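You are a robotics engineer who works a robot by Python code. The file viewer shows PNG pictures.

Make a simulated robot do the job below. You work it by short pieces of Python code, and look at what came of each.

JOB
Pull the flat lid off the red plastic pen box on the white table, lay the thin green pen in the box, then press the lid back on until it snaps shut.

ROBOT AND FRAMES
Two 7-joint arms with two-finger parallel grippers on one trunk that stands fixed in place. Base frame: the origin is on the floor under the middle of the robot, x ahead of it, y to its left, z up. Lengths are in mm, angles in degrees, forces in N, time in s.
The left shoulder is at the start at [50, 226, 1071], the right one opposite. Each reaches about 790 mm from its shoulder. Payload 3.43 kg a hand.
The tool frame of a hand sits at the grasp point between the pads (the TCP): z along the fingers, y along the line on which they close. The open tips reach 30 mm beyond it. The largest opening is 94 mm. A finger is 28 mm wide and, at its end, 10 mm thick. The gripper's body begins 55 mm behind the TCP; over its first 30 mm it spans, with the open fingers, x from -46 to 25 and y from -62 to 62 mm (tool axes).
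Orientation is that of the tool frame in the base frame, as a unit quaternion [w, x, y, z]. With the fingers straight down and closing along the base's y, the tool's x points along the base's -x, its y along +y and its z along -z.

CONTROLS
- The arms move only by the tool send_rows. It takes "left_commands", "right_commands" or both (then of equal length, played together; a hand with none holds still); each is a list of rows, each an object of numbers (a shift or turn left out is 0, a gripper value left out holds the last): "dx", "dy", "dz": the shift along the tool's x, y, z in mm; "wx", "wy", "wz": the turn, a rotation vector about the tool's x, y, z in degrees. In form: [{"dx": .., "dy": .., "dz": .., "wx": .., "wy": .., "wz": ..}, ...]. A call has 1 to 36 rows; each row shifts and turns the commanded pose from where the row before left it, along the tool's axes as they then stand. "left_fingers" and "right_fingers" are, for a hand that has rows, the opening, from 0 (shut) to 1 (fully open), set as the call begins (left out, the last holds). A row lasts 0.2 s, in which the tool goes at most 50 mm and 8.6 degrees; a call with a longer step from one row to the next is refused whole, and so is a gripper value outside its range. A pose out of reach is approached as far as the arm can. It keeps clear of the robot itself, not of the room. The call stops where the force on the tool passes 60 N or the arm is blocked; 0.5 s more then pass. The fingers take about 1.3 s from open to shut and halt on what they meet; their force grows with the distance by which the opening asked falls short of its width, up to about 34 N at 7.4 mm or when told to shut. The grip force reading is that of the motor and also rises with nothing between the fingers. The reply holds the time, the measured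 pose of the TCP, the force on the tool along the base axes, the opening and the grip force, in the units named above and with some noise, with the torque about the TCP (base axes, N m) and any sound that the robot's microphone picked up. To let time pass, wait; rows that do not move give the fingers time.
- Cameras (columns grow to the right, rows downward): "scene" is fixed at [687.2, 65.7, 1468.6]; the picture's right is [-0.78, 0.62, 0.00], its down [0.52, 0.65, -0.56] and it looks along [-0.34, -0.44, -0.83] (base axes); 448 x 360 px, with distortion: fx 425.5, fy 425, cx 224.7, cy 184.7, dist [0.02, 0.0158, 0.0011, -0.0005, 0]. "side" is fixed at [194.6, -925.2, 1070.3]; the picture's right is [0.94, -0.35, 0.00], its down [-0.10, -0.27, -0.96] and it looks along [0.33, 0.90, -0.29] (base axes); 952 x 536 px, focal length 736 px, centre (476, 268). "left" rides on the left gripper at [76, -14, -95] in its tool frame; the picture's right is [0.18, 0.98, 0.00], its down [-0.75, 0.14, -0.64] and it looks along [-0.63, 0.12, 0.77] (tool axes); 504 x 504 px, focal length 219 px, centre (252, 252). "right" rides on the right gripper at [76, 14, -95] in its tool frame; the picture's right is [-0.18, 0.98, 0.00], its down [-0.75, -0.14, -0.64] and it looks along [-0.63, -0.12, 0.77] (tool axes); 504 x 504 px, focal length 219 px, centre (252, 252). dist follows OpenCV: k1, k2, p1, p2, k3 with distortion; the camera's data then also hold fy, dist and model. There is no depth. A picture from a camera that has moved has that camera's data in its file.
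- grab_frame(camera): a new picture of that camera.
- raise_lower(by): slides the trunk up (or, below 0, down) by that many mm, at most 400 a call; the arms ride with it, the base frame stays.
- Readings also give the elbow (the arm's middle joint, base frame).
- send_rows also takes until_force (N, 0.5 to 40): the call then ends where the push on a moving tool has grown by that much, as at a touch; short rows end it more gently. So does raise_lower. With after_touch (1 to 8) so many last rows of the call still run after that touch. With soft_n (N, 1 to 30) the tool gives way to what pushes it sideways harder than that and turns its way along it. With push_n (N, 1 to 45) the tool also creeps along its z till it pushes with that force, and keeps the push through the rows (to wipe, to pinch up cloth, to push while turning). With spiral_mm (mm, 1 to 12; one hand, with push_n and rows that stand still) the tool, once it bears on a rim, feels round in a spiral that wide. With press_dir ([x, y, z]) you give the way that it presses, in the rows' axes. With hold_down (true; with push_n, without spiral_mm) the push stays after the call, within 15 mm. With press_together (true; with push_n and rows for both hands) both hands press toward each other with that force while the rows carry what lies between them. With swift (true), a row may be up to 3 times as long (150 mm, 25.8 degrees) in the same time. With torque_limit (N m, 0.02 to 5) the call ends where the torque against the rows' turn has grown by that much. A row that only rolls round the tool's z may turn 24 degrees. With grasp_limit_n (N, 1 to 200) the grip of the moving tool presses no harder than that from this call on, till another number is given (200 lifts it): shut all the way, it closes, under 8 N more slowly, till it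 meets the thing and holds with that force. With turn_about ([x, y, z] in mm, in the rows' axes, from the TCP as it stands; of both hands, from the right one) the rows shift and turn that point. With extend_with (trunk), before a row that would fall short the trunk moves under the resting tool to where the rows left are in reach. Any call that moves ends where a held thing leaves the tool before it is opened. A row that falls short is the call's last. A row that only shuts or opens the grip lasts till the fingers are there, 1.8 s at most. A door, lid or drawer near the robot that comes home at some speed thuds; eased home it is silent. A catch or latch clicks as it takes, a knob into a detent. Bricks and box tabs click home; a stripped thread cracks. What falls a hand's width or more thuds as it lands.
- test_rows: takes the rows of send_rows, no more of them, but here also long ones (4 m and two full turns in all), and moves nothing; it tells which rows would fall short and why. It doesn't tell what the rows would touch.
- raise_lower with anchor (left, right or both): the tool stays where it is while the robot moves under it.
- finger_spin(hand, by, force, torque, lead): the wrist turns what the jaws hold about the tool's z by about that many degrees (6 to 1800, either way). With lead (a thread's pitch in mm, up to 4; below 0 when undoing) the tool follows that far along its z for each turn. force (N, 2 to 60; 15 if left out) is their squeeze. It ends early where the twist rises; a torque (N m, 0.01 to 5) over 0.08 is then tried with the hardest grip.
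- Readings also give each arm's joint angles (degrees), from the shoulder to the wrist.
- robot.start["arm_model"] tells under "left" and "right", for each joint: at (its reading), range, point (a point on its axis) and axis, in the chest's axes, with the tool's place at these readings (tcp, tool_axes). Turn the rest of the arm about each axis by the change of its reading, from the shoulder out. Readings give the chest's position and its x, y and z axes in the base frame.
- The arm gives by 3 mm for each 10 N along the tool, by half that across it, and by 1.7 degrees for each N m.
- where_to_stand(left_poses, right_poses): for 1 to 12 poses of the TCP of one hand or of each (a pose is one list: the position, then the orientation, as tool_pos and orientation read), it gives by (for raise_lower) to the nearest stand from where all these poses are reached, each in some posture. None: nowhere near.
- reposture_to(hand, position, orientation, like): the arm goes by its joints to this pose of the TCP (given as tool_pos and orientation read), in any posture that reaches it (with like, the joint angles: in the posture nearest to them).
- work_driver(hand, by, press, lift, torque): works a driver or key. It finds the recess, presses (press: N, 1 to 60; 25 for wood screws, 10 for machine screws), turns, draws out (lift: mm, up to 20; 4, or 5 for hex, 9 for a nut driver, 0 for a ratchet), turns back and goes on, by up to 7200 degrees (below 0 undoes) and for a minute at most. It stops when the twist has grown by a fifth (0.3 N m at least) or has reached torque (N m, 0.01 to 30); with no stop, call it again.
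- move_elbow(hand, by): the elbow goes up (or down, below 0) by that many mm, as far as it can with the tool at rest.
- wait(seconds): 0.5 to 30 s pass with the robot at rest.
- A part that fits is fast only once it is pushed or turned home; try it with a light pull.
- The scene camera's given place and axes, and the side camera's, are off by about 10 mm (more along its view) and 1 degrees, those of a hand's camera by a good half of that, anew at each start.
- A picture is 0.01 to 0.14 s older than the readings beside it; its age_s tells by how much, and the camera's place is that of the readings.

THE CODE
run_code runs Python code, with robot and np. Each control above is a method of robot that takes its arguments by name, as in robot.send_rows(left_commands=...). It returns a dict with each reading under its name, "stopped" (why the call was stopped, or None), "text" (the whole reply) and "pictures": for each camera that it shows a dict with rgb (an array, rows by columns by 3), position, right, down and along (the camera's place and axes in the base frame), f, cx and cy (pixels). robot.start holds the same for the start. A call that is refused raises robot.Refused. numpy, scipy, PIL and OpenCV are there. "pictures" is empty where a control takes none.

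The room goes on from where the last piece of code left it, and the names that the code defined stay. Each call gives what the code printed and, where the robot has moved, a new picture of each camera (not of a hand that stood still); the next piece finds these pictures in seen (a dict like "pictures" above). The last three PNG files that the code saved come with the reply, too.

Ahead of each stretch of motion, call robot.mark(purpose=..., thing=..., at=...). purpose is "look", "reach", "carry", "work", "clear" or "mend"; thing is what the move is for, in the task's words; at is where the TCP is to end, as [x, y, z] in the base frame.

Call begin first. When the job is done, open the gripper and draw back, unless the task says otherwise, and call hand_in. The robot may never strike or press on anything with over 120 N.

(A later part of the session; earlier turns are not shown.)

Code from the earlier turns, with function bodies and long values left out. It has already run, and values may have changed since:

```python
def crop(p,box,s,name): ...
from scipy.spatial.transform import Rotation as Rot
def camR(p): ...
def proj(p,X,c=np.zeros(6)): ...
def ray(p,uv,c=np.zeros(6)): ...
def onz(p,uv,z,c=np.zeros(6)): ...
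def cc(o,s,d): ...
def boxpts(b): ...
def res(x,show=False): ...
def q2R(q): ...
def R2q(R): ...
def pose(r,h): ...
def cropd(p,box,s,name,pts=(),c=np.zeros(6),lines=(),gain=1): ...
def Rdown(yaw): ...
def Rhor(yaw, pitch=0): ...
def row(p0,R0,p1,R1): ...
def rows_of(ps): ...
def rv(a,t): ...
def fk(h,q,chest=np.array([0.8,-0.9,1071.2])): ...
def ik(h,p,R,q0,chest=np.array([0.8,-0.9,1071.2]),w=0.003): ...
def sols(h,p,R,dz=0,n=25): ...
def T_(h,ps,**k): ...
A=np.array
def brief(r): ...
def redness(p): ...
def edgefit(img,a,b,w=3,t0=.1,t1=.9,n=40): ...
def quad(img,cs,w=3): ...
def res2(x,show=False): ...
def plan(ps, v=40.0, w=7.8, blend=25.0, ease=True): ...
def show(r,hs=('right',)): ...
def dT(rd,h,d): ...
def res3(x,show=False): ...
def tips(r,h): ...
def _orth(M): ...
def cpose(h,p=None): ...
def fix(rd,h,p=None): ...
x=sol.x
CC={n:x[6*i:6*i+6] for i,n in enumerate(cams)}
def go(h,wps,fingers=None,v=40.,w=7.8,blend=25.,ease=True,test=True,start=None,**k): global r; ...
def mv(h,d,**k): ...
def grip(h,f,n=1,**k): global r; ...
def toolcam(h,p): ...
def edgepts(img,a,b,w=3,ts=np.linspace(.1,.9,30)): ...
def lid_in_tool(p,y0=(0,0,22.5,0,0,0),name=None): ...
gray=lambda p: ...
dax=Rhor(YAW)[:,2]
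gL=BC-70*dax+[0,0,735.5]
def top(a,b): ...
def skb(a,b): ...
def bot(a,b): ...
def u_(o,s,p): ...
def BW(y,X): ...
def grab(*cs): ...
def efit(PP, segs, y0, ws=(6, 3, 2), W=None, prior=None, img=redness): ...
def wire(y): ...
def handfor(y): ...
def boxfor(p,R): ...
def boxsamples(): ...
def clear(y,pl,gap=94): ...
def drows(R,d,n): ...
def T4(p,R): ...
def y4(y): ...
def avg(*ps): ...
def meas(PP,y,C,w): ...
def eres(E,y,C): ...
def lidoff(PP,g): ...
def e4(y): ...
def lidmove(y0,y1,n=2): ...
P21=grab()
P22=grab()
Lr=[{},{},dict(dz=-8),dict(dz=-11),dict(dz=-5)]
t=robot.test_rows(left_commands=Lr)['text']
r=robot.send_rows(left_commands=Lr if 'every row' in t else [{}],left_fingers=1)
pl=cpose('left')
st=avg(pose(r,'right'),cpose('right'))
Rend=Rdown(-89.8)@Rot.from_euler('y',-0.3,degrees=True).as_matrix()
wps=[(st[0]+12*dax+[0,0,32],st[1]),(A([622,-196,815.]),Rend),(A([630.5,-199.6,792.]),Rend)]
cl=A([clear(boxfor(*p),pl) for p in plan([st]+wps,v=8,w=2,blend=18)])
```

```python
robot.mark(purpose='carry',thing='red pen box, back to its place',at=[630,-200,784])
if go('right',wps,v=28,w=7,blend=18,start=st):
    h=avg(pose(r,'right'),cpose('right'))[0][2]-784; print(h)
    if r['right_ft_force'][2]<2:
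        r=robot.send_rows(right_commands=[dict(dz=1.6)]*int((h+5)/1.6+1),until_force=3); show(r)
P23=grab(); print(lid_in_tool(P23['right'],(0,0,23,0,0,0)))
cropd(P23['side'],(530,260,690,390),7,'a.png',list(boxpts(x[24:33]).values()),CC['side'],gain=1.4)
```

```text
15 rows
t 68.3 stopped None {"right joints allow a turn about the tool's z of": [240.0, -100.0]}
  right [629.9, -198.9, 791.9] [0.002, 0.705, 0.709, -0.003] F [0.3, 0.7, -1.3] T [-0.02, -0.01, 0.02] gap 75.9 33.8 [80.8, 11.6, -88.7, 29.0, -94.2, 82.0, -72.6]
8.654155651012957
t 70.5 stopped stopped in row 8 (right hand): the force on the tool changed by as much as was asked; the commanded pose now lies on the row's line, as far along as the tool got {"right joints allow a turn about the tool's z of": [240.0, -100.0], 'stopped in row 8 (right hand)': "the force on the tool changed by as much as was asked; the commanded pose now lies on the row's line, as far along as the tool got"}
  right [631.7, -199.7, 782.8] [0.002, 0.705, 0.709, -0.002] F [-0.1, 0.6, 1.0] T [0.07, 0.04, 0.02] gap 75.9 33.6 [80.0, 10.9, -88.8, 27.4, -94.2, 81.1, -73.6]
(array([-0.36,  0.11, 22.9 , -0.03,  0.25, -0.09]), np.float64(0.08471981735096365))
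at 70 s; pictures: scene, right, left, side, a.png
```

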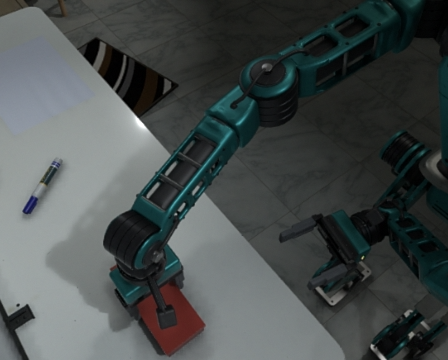

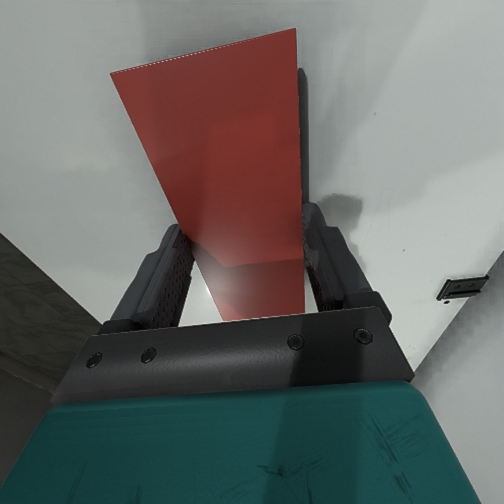

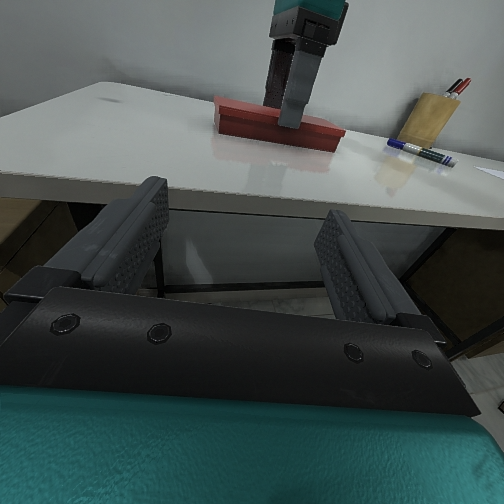

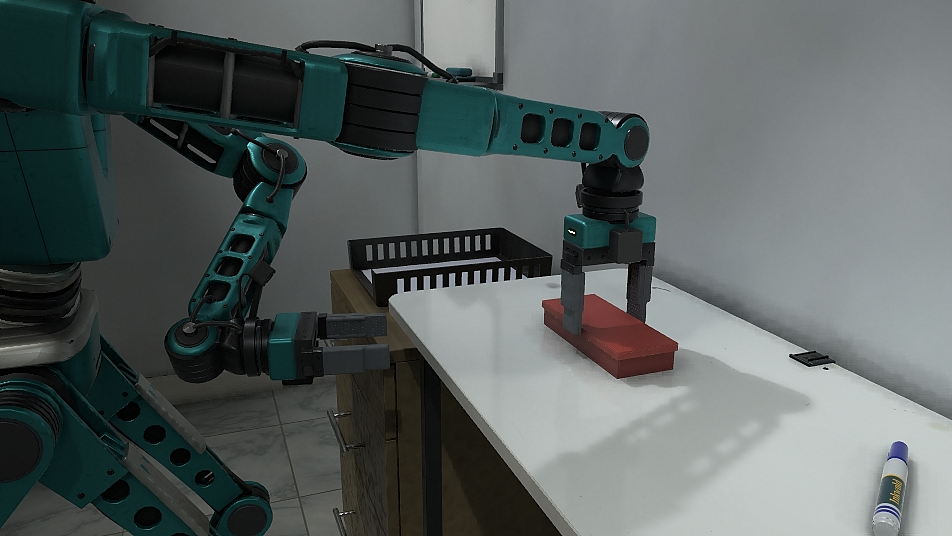

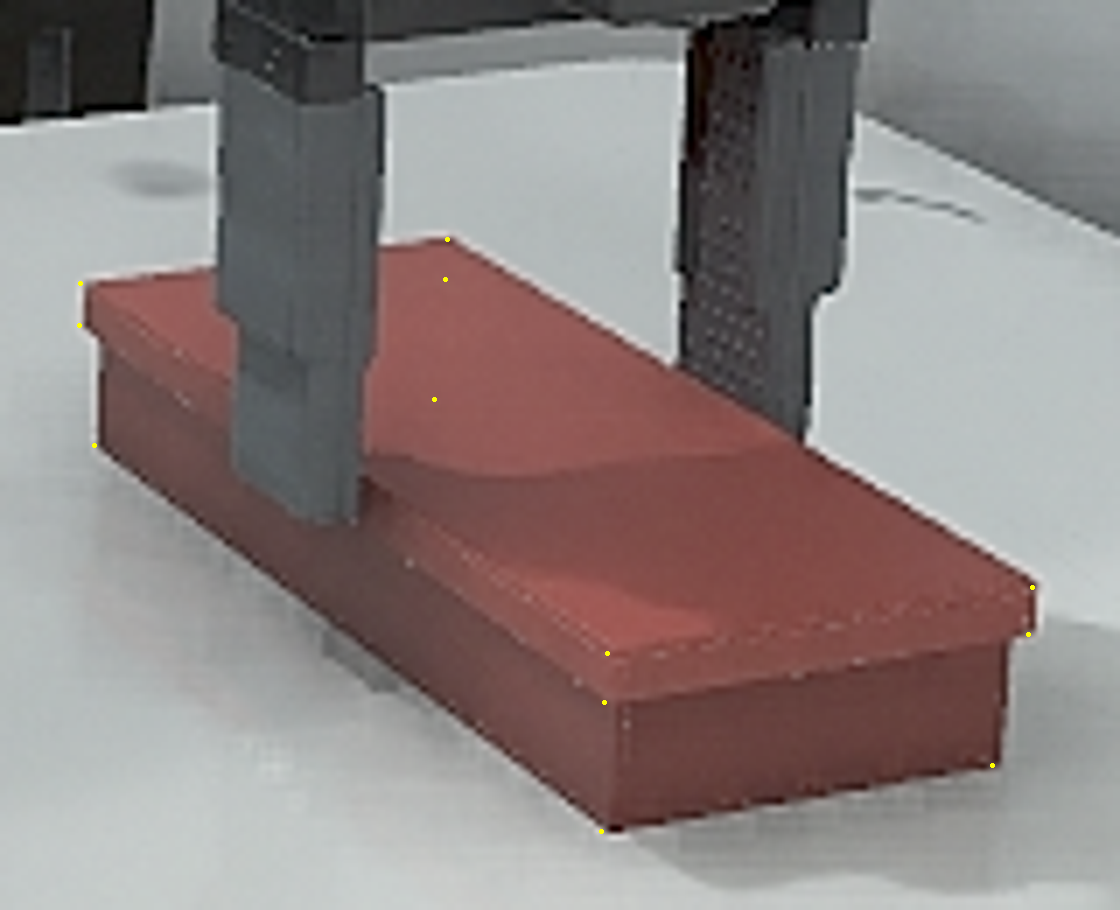

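```python
robot.mark(purpose='clear',thing='red pen box',at=[550,-225,900])
st=cpose('right')
rows=[{},{}]+rows_of(plan([st,(st[0]+[0,0,45],st[1]),(A([550,-225,900.]),st[1])],v=35,blend=18))
t=robot.test_rows(right_commands=rows)['text']; print(t)
if 'every row' in t:
    r=robot.send_rows(right_commands=rows,right_fingers=1); show(r,('left','right'))
P24=grab()
cropd(P24['side'],(530,280,690,390),7,'a.png',list(boxpts(x[24:33]).values()),CC['side'],gain=1.4)
```

```text
every row is in reach
t 72.8 stopped None {"right joints allow a turn about the tool's z of": [220.0, -120.0]}
  left [359.3, -101.7, 736.0] [0.076, 0.703, -0.073, 0.703] F [-0.6, -0.2, 0.8] T [0.02, -0.01, 0.03] gap 94.0 0.1 [56.4, -10.7, -133.0, 87.2, -26.9, -106.6, -56.9]
  right [548.6, -225.4, 898.1] [0.004, 0.705, 0.709, 0.0] F [0.4, -0.9, 0.0] T [0.02, 0.02, 0.01] gap 93.8 0.0 [89.6, 36.7, -86.4, 75.2, -91.6, 93.1, -51.9]
at 73 s; pictures: scene, right, side, a.png
```

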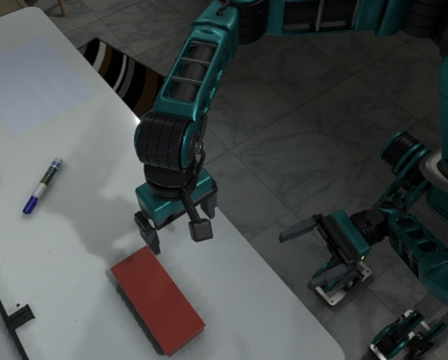

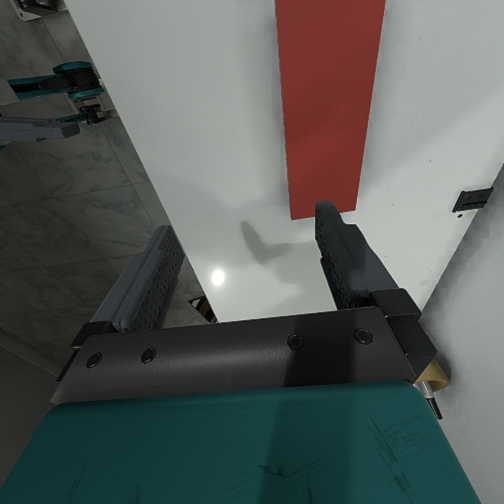

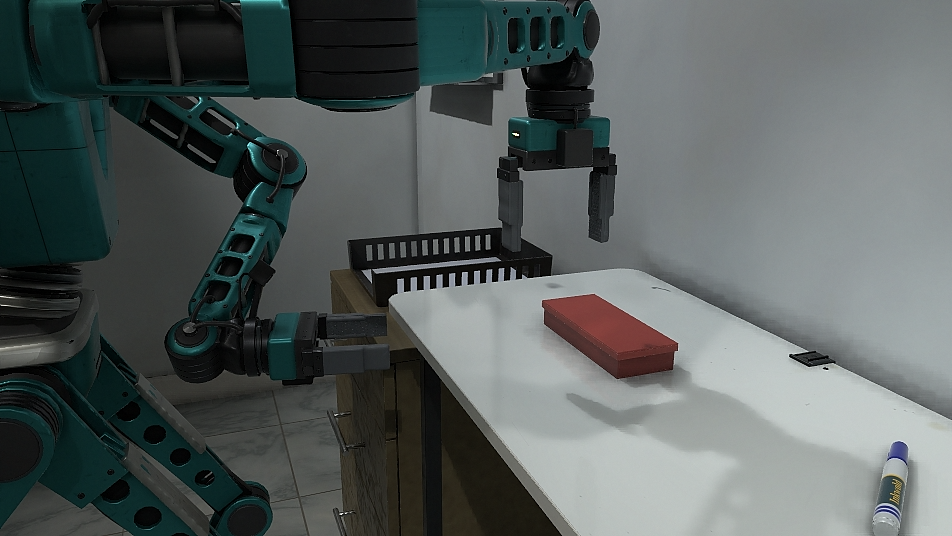

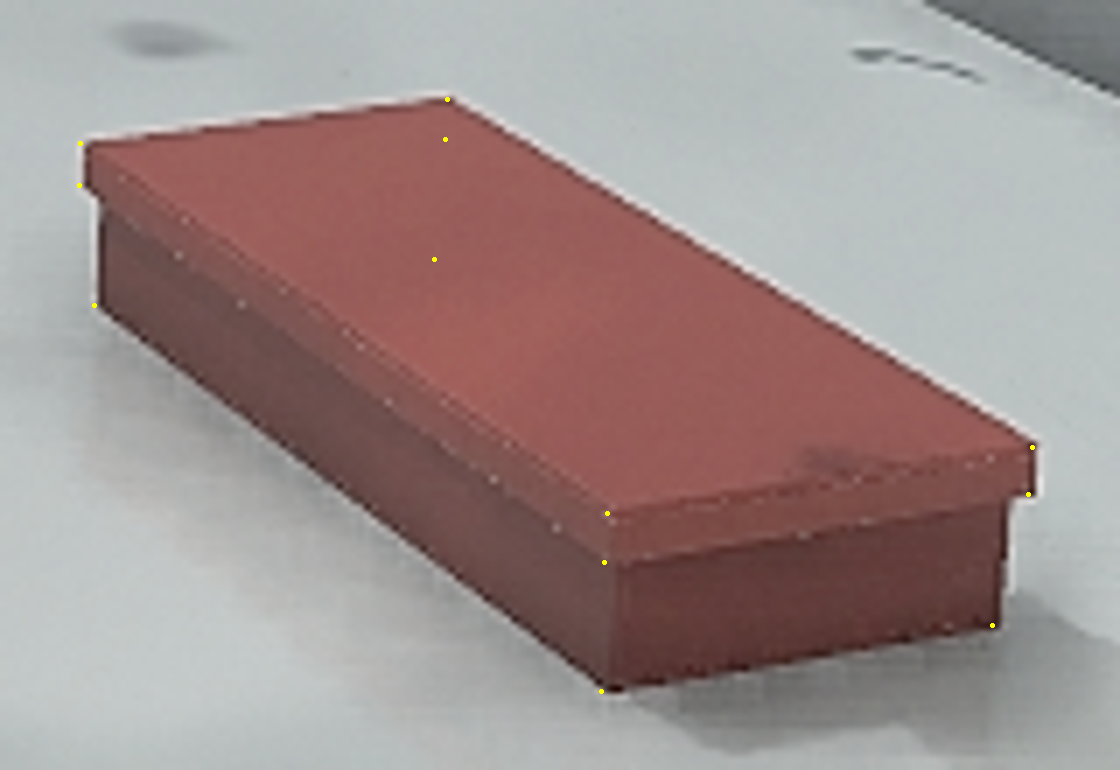

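Request:
hand_in()

```text
Handed in.
```

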